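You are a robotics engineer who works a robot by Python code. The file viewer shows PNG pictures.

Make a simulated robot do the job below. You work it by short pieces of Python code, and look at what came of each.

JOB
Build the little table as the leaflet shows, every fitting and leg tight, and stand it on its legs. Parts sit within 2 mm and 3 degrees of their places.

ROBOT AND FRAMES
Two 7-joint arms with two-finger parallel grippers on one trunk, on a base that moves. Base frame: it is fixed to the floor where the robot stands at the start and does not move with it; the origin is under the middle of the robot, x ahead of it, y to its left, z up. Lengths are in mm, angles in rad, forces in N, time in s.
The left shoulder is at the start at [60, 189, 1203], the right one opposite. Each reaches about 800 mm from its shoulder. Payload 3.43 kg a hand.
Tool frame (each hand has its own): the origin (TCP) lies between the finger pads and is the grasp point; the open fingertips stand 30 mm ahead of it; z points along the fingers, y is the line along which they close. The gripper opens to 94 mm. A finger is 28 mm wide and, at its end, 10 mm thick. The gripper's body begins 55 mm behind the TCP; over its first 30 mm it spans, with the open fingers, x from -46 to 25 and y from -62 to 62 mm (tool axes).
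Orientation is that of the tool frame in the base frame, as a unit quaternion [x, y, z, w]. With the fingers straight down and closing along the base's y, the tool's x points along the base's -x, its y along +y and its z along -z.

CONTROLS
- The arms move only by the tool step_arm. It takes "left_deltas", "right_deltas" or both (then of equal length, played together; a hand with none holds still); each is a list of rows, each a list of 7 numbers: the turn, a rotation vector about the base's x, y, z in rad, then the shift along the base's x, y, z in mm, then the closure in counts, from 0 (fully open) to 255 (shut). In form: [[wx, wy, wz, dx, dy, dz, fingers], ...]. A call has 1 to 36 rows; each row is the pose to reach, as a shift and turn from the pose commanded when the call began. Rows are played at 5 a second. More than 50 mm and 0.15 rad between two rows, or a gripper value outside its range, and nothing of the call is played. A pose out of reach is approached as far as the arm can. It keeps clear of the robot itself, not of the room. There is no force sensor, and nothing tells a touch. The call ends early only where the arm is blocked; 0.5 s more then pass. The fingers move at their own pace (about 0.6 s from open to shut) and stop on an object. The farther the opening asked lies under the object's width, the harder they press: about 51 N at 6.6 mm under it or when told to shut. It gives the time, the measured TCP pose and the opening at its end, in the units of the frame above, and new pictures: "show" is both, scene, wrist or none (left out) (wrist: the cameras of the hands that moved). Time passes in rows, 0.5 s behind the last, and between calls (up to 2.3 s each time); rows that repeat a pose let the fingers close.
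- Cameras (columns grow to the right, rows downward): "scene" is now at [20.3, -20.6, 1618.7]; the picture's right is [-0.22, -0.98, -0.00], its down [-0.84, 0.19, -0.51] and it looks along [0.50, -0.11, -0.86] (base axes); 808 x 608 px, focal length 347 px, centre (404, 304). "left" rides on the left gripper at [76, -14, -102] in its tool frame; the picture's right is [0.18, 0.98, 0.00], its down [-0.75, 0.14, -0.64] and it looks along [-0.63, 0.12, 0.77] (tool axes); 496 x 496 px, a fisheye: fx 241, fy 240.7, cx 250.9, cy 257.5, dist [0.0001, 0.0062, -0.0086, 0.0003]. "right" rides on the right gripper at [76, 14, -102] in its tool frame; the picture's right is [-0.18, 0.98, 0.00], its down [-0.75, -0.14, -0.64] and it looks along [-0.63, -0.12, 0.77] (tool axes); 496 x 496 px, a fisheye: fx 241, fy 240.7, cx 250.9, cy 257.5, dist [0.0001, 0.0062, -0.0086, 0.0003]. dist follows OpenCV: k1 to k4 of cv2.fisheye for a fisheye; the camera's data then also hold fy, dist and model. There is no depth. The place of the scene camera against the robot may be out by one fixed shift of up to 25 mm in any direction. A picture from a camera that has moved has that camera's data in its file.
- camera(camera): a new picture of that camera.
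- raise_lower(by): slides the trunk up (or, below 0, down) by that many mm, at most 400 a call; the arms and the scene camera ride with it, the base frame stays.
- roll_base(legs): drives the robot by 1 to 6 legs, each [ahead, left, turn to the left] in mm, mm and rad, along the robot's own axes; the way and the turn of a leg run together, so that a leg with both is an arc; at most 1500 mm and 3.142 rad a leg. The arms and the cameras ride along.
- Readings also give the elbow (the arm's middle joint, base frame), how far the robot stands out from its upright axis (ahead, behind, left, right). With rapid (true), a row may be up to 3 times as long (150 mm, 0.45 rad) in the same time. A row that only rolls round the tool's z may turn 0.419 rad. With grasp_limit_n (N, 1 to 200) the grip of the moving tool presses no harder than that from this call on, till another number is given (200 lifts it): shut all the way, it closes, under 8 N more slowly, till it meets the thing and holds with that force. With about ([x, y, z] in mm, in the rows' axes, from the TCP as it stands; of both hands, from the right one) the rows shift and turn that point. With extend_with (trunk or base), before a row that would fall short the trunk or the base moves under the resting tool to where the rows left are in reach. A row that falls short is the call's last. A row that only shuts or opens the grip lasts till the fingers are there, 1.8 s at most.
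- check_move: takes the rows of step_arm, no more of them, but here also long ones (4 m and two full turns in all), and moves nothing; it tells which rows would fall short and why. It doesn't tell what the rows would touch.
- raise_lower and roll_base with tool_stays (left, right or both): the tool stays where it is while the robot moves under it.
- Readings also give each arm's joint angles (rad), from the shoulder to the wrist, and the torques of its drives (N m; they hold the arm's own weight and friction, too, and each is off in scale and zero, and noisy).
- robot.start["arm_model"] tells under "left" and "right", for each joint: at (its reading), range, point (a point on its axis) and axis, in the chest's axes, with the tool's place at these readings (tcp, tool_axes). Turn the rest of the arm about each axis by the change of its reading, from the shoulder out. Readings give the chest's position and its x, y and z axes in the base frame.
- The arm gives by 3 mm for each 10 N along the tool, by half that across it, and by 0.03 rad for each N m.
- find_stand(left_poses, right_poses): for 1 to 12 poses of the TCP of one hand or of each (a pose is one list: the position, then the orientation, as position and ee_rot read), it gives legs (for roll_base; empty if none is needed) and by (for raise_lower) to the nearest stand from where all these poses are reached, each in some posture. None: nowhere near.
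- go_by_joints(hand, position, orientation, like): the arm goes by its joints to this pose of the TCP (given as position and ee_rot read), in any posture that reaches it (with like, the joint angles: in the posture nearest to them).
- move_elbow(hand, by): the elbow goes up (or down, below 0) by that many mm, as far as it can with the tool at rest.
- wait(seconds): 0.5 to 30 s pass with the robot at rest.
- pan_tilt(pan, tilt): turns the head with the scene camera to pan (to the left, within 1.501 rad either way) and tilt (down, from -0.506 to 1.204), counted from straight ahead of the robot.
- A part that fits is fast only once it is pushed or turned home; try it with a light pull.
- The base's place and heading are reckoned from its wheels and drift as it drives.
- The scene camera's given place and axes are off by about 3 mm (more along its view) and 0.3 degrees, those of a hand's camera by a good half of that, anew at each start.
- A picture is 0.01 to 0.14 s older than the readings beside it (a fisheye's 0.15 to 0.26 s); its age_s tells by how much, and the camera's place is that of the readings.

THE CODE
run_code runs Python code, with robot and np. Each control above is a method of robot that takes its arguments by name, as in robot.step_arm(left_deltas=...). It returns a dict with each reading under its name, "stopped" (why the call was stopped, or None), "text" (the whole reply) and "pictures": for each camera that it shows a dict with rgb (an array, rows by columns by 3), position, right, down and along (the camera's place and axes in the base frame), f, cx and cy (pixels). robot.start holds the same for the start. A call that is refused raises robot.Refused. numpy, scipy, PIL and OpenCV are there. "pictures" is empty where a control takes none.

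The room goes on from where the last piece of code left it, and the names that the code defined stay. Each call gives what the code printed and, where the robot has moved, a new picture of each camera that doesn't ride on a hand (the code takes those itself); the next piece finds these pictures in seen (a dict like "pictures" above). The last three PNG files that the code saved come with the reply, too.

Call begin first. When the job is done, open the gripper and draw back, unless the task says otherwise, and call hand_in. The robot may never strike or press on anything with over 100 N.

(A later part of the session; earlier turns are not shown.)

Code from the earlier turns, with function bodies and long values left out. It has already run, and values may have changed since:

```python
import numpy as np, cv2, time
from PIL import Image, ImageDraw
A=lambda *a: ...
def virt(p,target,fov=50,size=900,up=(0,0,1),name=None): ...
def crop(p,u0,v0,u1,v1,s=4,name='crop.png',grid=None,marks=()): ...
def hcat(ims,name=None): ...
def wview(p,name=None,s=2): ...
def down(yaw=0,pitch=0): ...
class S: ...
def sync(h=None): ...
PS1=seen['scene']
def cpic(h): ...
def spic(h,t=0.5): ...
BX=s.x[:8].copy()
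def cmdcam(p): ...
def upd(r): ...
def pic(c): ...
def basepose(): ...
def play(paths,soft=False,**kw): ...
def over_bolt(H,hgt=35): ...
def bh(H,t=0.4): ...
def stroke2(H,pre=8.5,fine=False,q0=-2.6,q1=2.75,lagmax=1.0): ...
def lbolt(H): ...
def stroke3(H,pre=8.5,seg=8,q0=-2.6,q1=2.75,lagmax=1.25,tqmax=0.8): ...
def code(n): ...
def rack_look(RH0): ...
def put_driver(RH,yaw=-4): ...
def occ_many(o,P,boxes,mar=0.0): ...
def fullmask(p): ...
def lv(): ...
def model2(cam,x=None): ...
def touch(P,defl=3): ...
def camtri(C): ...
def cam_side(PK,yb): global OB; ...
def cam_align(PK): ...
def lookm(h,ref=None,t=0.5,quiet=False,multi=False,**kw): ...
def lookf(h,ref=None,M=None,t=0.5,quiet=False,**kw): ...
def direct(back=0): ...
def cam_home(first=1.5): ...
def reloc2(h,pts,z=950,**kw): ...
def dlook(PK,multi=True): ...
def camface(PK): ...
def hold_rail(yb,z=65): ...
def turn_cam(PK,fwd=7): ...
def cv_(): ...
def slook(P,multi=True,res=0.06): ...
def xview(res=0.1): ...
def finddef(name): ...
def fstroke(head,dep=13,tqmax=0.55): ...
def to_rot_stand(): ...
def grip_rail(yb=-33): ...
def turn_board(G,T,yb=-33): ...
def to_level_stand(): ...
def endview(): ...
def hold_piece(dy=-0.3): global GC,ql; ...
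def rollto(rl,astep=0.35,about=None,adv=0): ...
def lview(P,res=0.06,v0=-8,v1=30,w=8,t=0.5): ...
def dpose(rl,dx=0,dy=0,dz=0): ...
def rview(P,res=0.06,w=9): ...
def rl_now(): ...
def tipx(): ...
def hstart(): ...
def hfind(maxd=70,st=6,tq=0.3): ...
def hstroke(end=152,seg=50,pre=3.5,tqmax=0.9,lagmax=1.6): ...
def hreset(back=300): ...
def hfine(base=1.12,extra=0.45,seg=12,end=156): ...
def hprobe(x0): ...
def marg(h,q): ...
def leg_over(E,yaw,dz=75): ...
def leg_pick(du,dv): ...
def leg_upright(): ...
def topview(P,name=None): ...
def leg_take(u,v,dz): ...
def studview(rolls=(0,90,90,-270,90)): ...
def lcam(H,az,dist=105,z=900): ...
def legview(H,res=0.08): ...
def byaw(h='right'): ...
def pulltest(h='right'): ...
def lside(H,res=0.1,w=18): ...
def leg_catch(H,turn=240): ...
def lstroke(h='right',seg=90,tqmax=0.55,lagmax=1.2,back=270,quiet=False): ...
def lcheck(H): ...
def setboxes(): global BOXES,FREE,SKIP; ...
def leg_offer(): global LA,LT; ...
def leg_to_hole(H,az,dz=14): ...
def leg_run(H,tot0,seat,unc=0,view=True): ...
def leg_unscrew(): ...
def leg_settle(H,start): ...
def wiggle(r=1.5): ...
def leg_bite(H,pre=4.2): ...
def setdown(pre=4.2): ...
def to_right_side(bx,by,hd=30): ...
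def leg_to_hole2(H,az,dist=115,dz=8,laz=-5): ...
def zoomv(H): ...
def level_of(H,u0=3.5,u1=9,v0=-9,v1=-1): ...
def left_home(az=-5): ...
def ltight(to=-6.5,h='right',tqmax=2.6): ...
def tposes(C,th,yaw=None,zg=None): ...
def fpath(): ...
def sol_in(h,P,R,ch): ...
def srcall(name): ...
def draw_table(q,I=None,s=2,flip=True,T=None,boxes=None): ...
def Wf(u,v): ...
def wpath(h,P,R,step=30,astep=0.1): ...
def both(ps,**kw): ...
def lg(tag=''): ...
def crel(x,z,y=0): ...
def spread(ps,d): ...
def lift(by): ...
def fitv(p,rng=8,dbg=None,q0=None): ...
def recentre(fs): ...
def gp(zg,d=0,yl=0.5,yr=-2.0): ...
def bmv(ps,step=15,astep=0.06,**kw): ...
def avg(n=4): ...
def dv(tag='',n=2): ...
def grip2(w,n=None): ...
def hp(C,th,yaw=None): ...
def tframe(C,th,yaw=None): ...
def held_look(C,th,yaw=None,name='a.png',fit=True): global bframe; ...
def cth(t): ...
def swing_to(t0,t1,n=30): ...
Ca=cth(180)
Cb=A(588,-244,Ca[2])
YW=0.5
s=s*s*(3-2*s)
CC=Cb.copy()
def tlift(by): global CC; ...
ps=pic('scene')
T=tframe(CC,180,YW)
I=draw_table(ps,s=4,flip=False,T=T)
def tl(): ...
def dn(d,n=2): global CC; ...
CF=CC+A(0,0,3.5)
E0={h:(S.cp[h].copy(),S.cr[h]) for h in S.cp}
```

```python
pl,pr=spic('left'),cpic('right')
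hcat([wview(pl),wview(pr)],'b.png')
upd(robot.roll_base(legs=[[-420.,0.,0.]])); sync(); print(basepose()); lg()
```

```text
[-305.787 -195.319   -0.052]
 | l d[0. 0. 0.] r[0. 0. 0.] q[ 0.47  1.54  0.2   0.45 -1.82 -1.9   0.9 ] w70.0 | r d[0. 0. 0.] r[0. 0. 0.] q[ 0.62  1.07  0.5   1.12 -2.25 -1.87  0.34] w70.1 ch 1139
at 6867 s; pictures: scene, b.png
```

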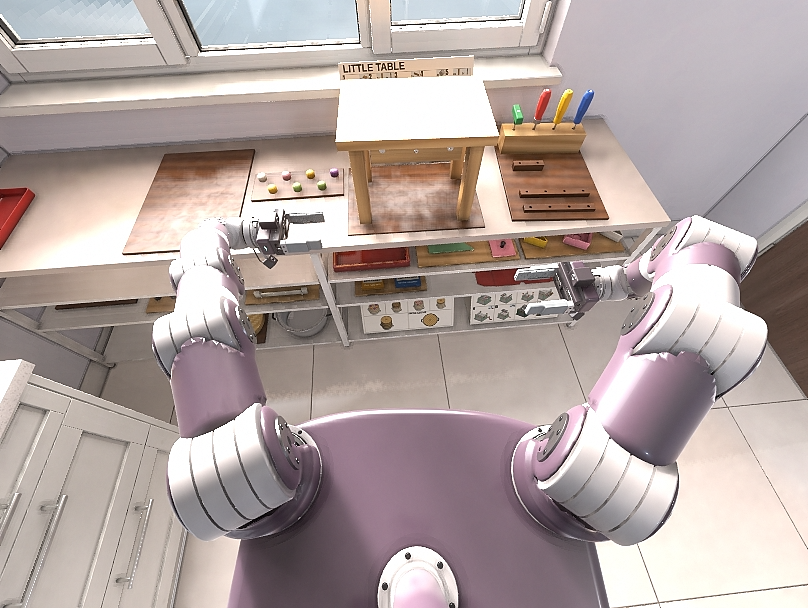

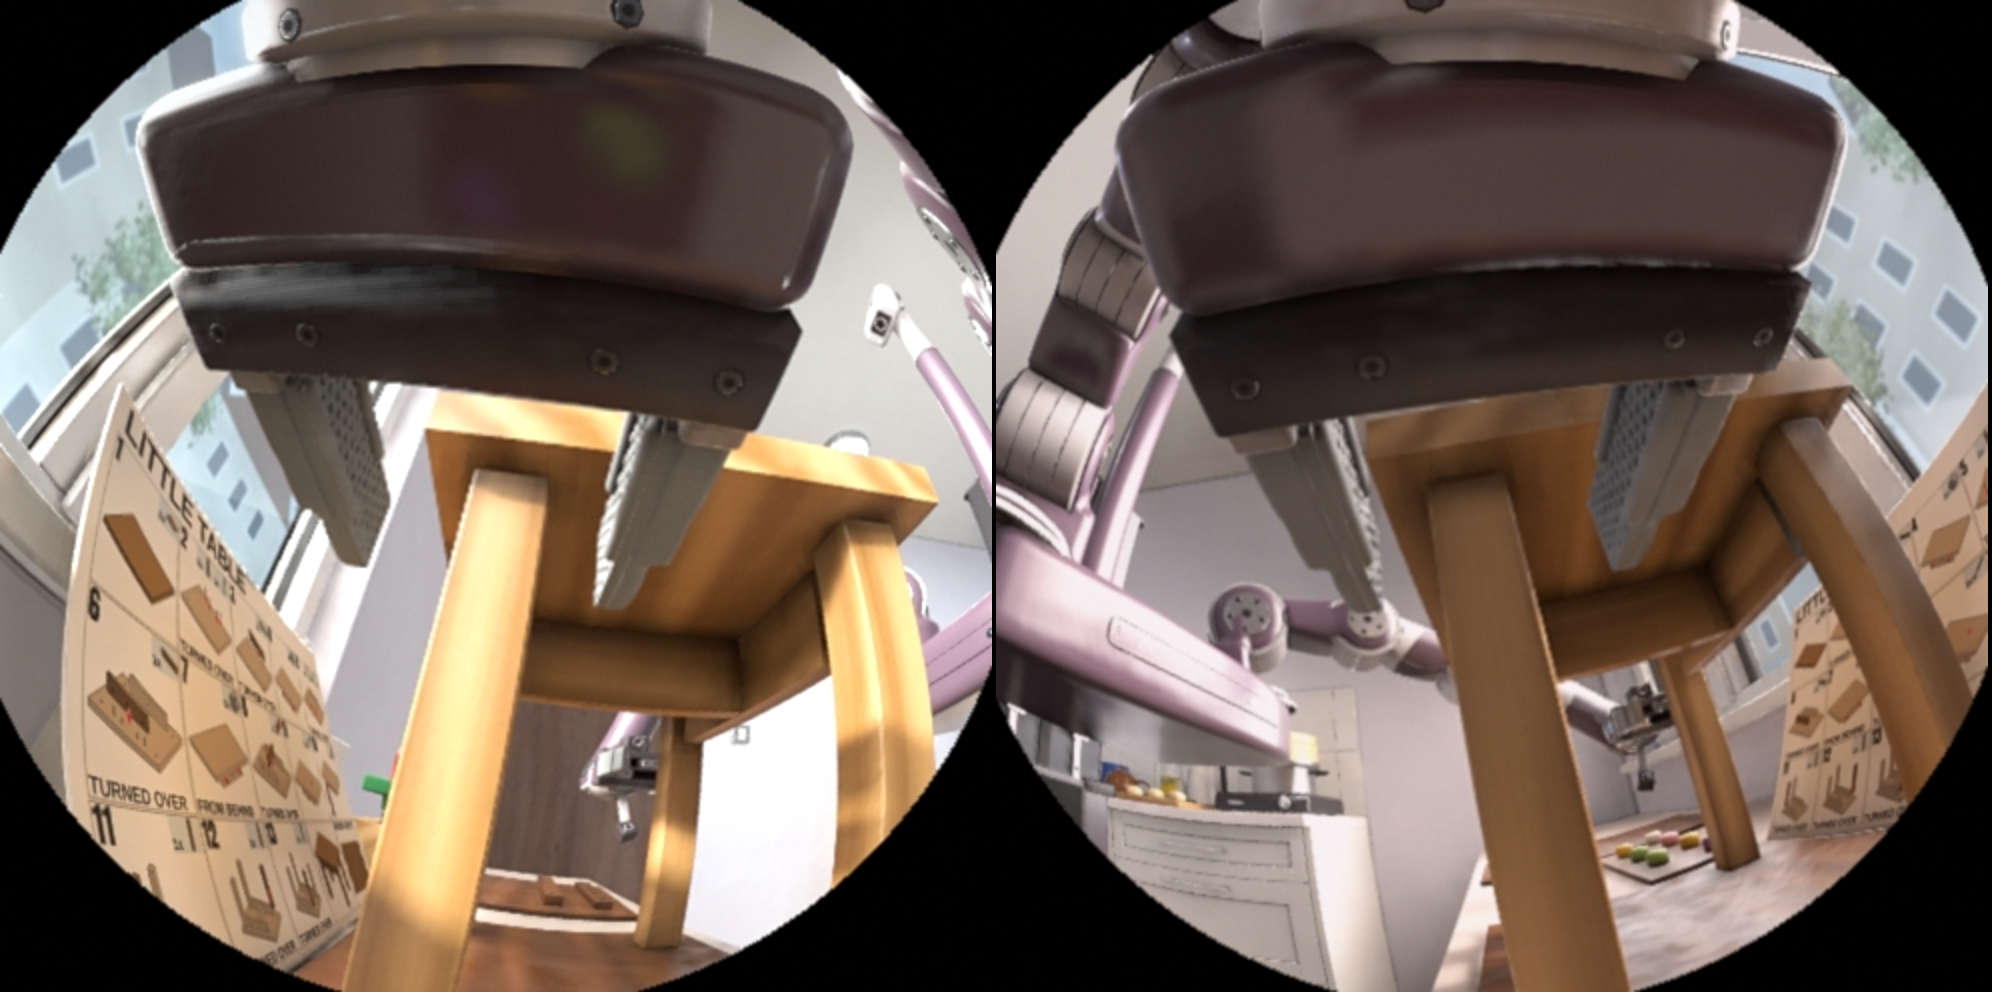

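```python
R=down(0,85); play({'right':wpath('right',A(300,-290,990),R)}); lg()
pr=spic('right'); q=cmdcam(pr)
v=virt(q,[480,-244,900],fov=85,size=1100); Image.fromarray(v['rgb']).save('a.png')
v=virt(q,[484,-244,990],fov=60,size=1400); Image.fromarray(v['rgb'][480:920]).save('b.png')
ps=pic('scene')
hcat([crop(PS1,150,110,760,400,1.6),crop(ps,100,40,680,260,1.7)],'c.png')
```

```text
| l d[ 0.4  0.8 -1.5] r[-0.1 -0.  -0. ] q[ 0.47  1.54  0.2   0.45 -1.82 -1.9   0.91] w70.0 | r d[0.3 2.4 0.4] r[ 0.2  0.2 -0.1] q[-0.33  0.69  0.69  1.51  0.29 -1.24 -0.07] w70.1 ch 1138
at 6872 s; pictures: scene, b.png, crop.png, c.png
```

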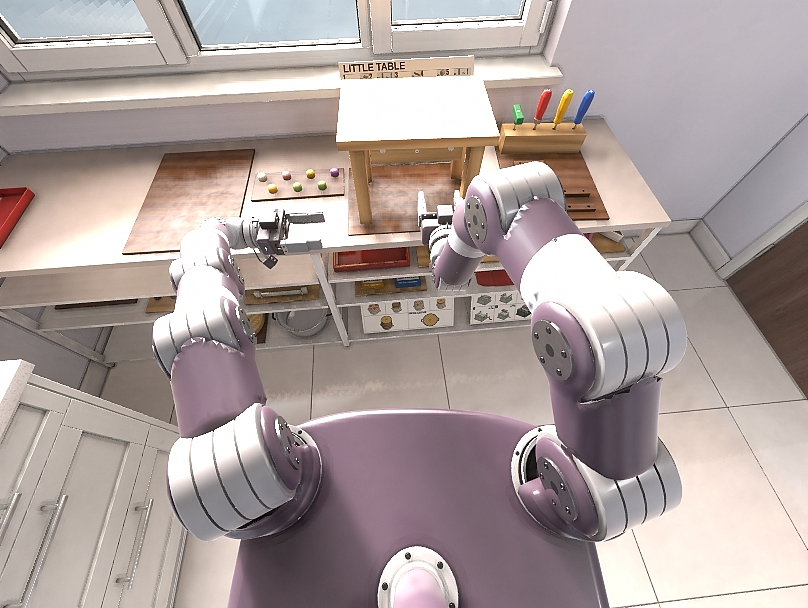

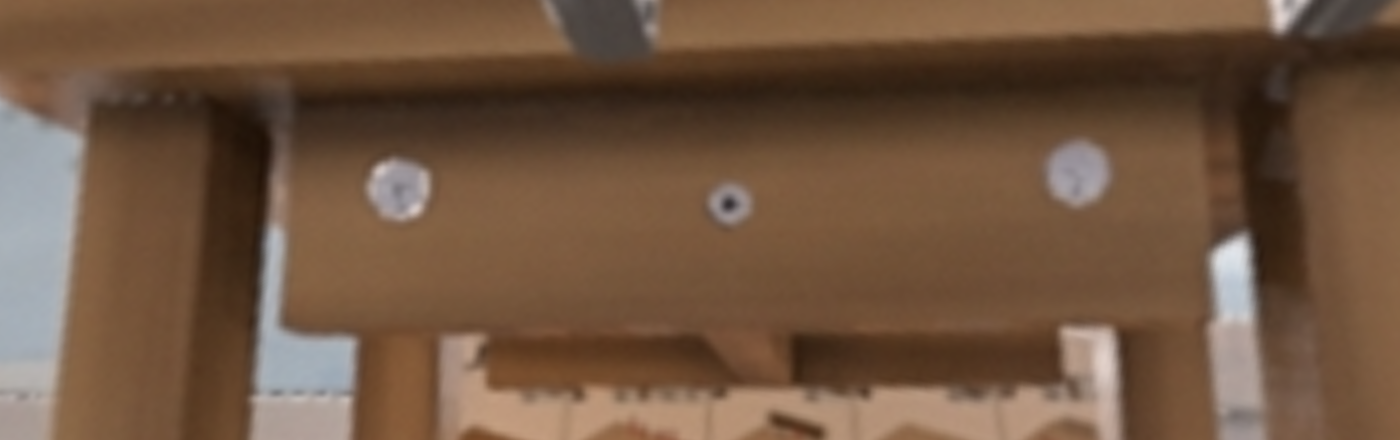

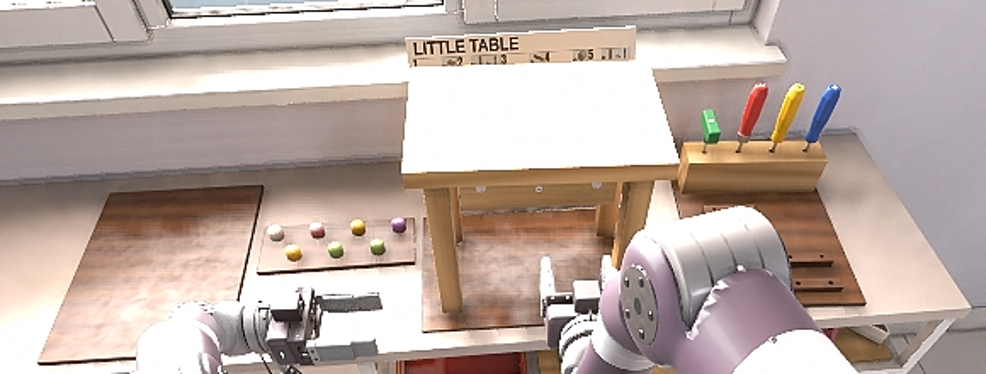

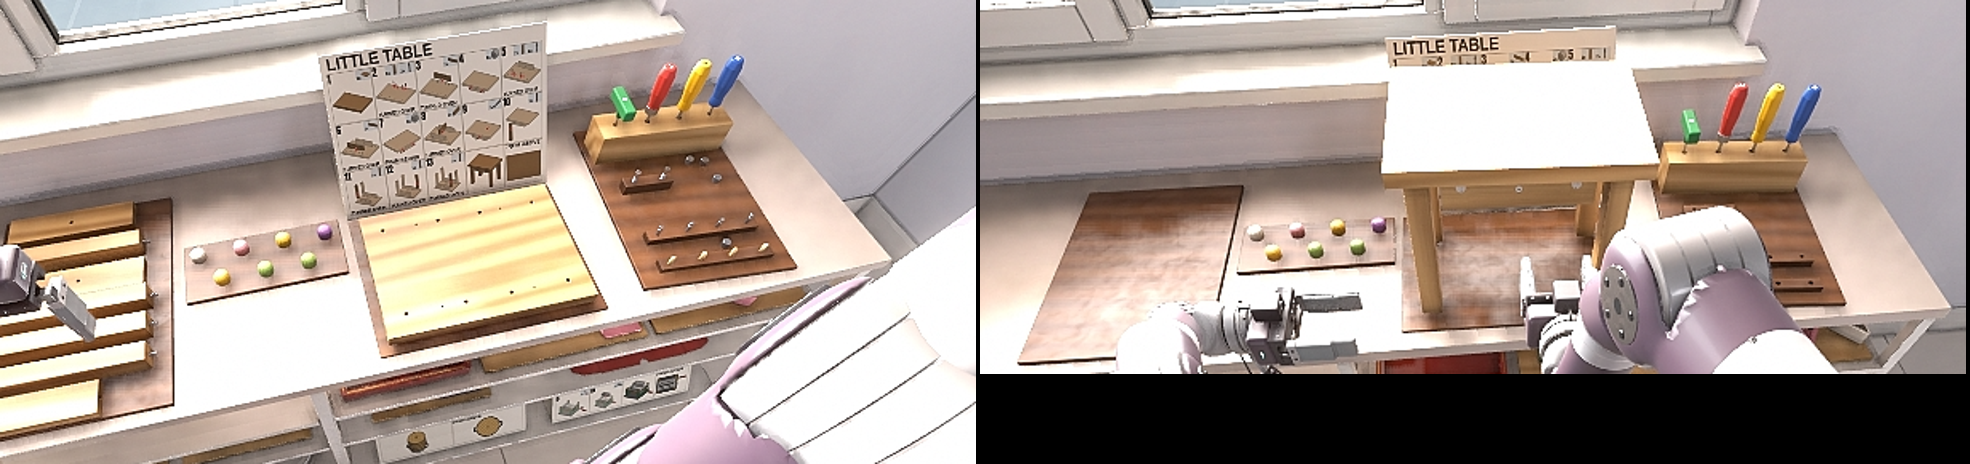

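```python
v=virt(q,[480,-244,890],fov=85,size=1000); Image.fromarray(v['rgb']).save('a.png')
play({'right':wpath('right',A(150,-480,1000),down(-8,80))})
grip2(94)
upd(robot.roll_base(legs=[[-60.,0.,0.]])); sync(); upd(robot.wait(seconds=3)); lg()
ps=pic('scene'); Image.fromarray(ps['rgb'][20:250,230:640]).resize((1640,920),Image.LANCZOS).save('b.png')
```

```text
| l d[-0.5  0.1  0.5] r[-0.1 -0.   0.1] q[ 0.47  1.53  0.2   0.46 -1.82 -1.9   0.9 ] w94.0 | r d[-2.8  0.3  1.8] r[ 0.2 -0.   0. ] q[ 0.25  0.33  0.93  2.   -0.17 -1.51 -0.02] w93.9 ch 1138
at 6880 s; pictures: scene, a.png, b.png
```

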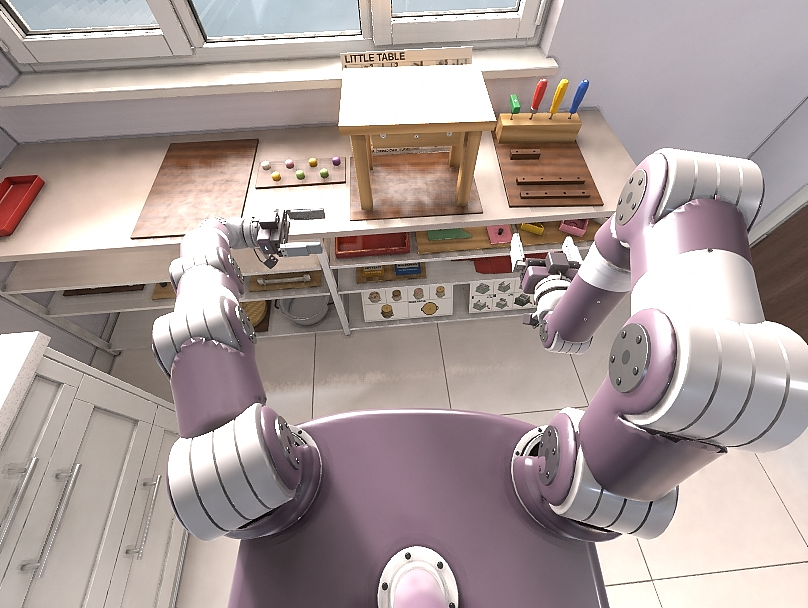

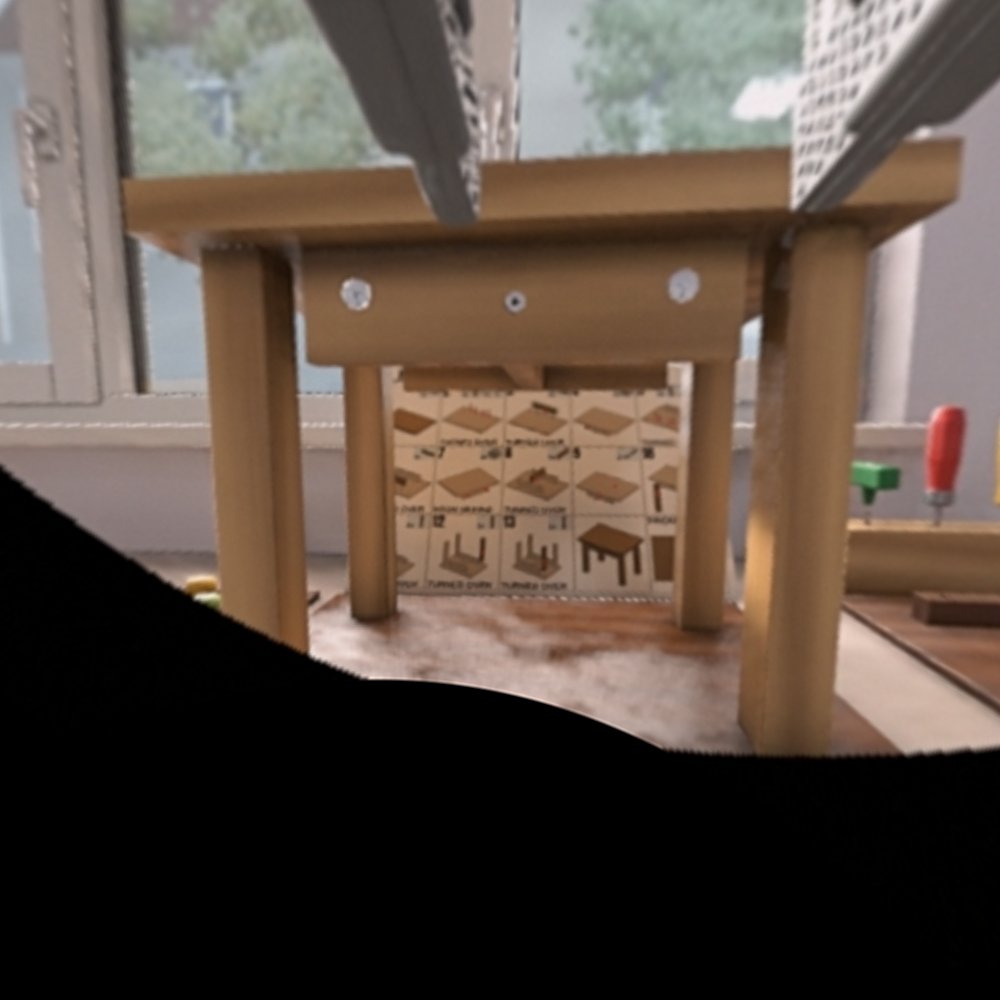

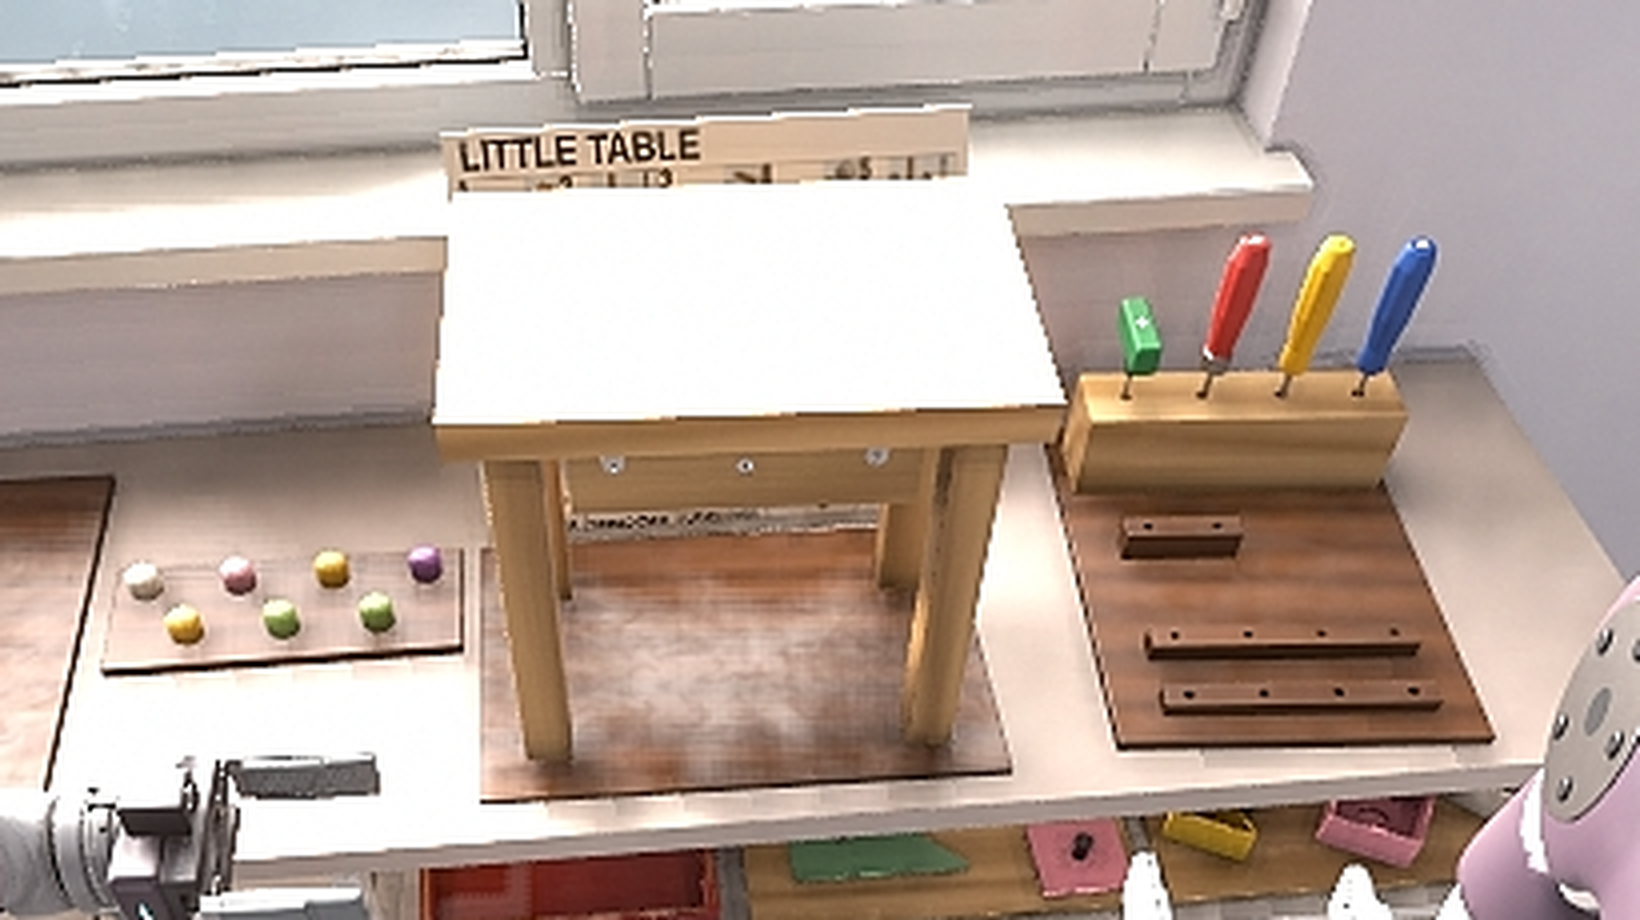

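Request:
hand_in()

```text
Handed in.
```

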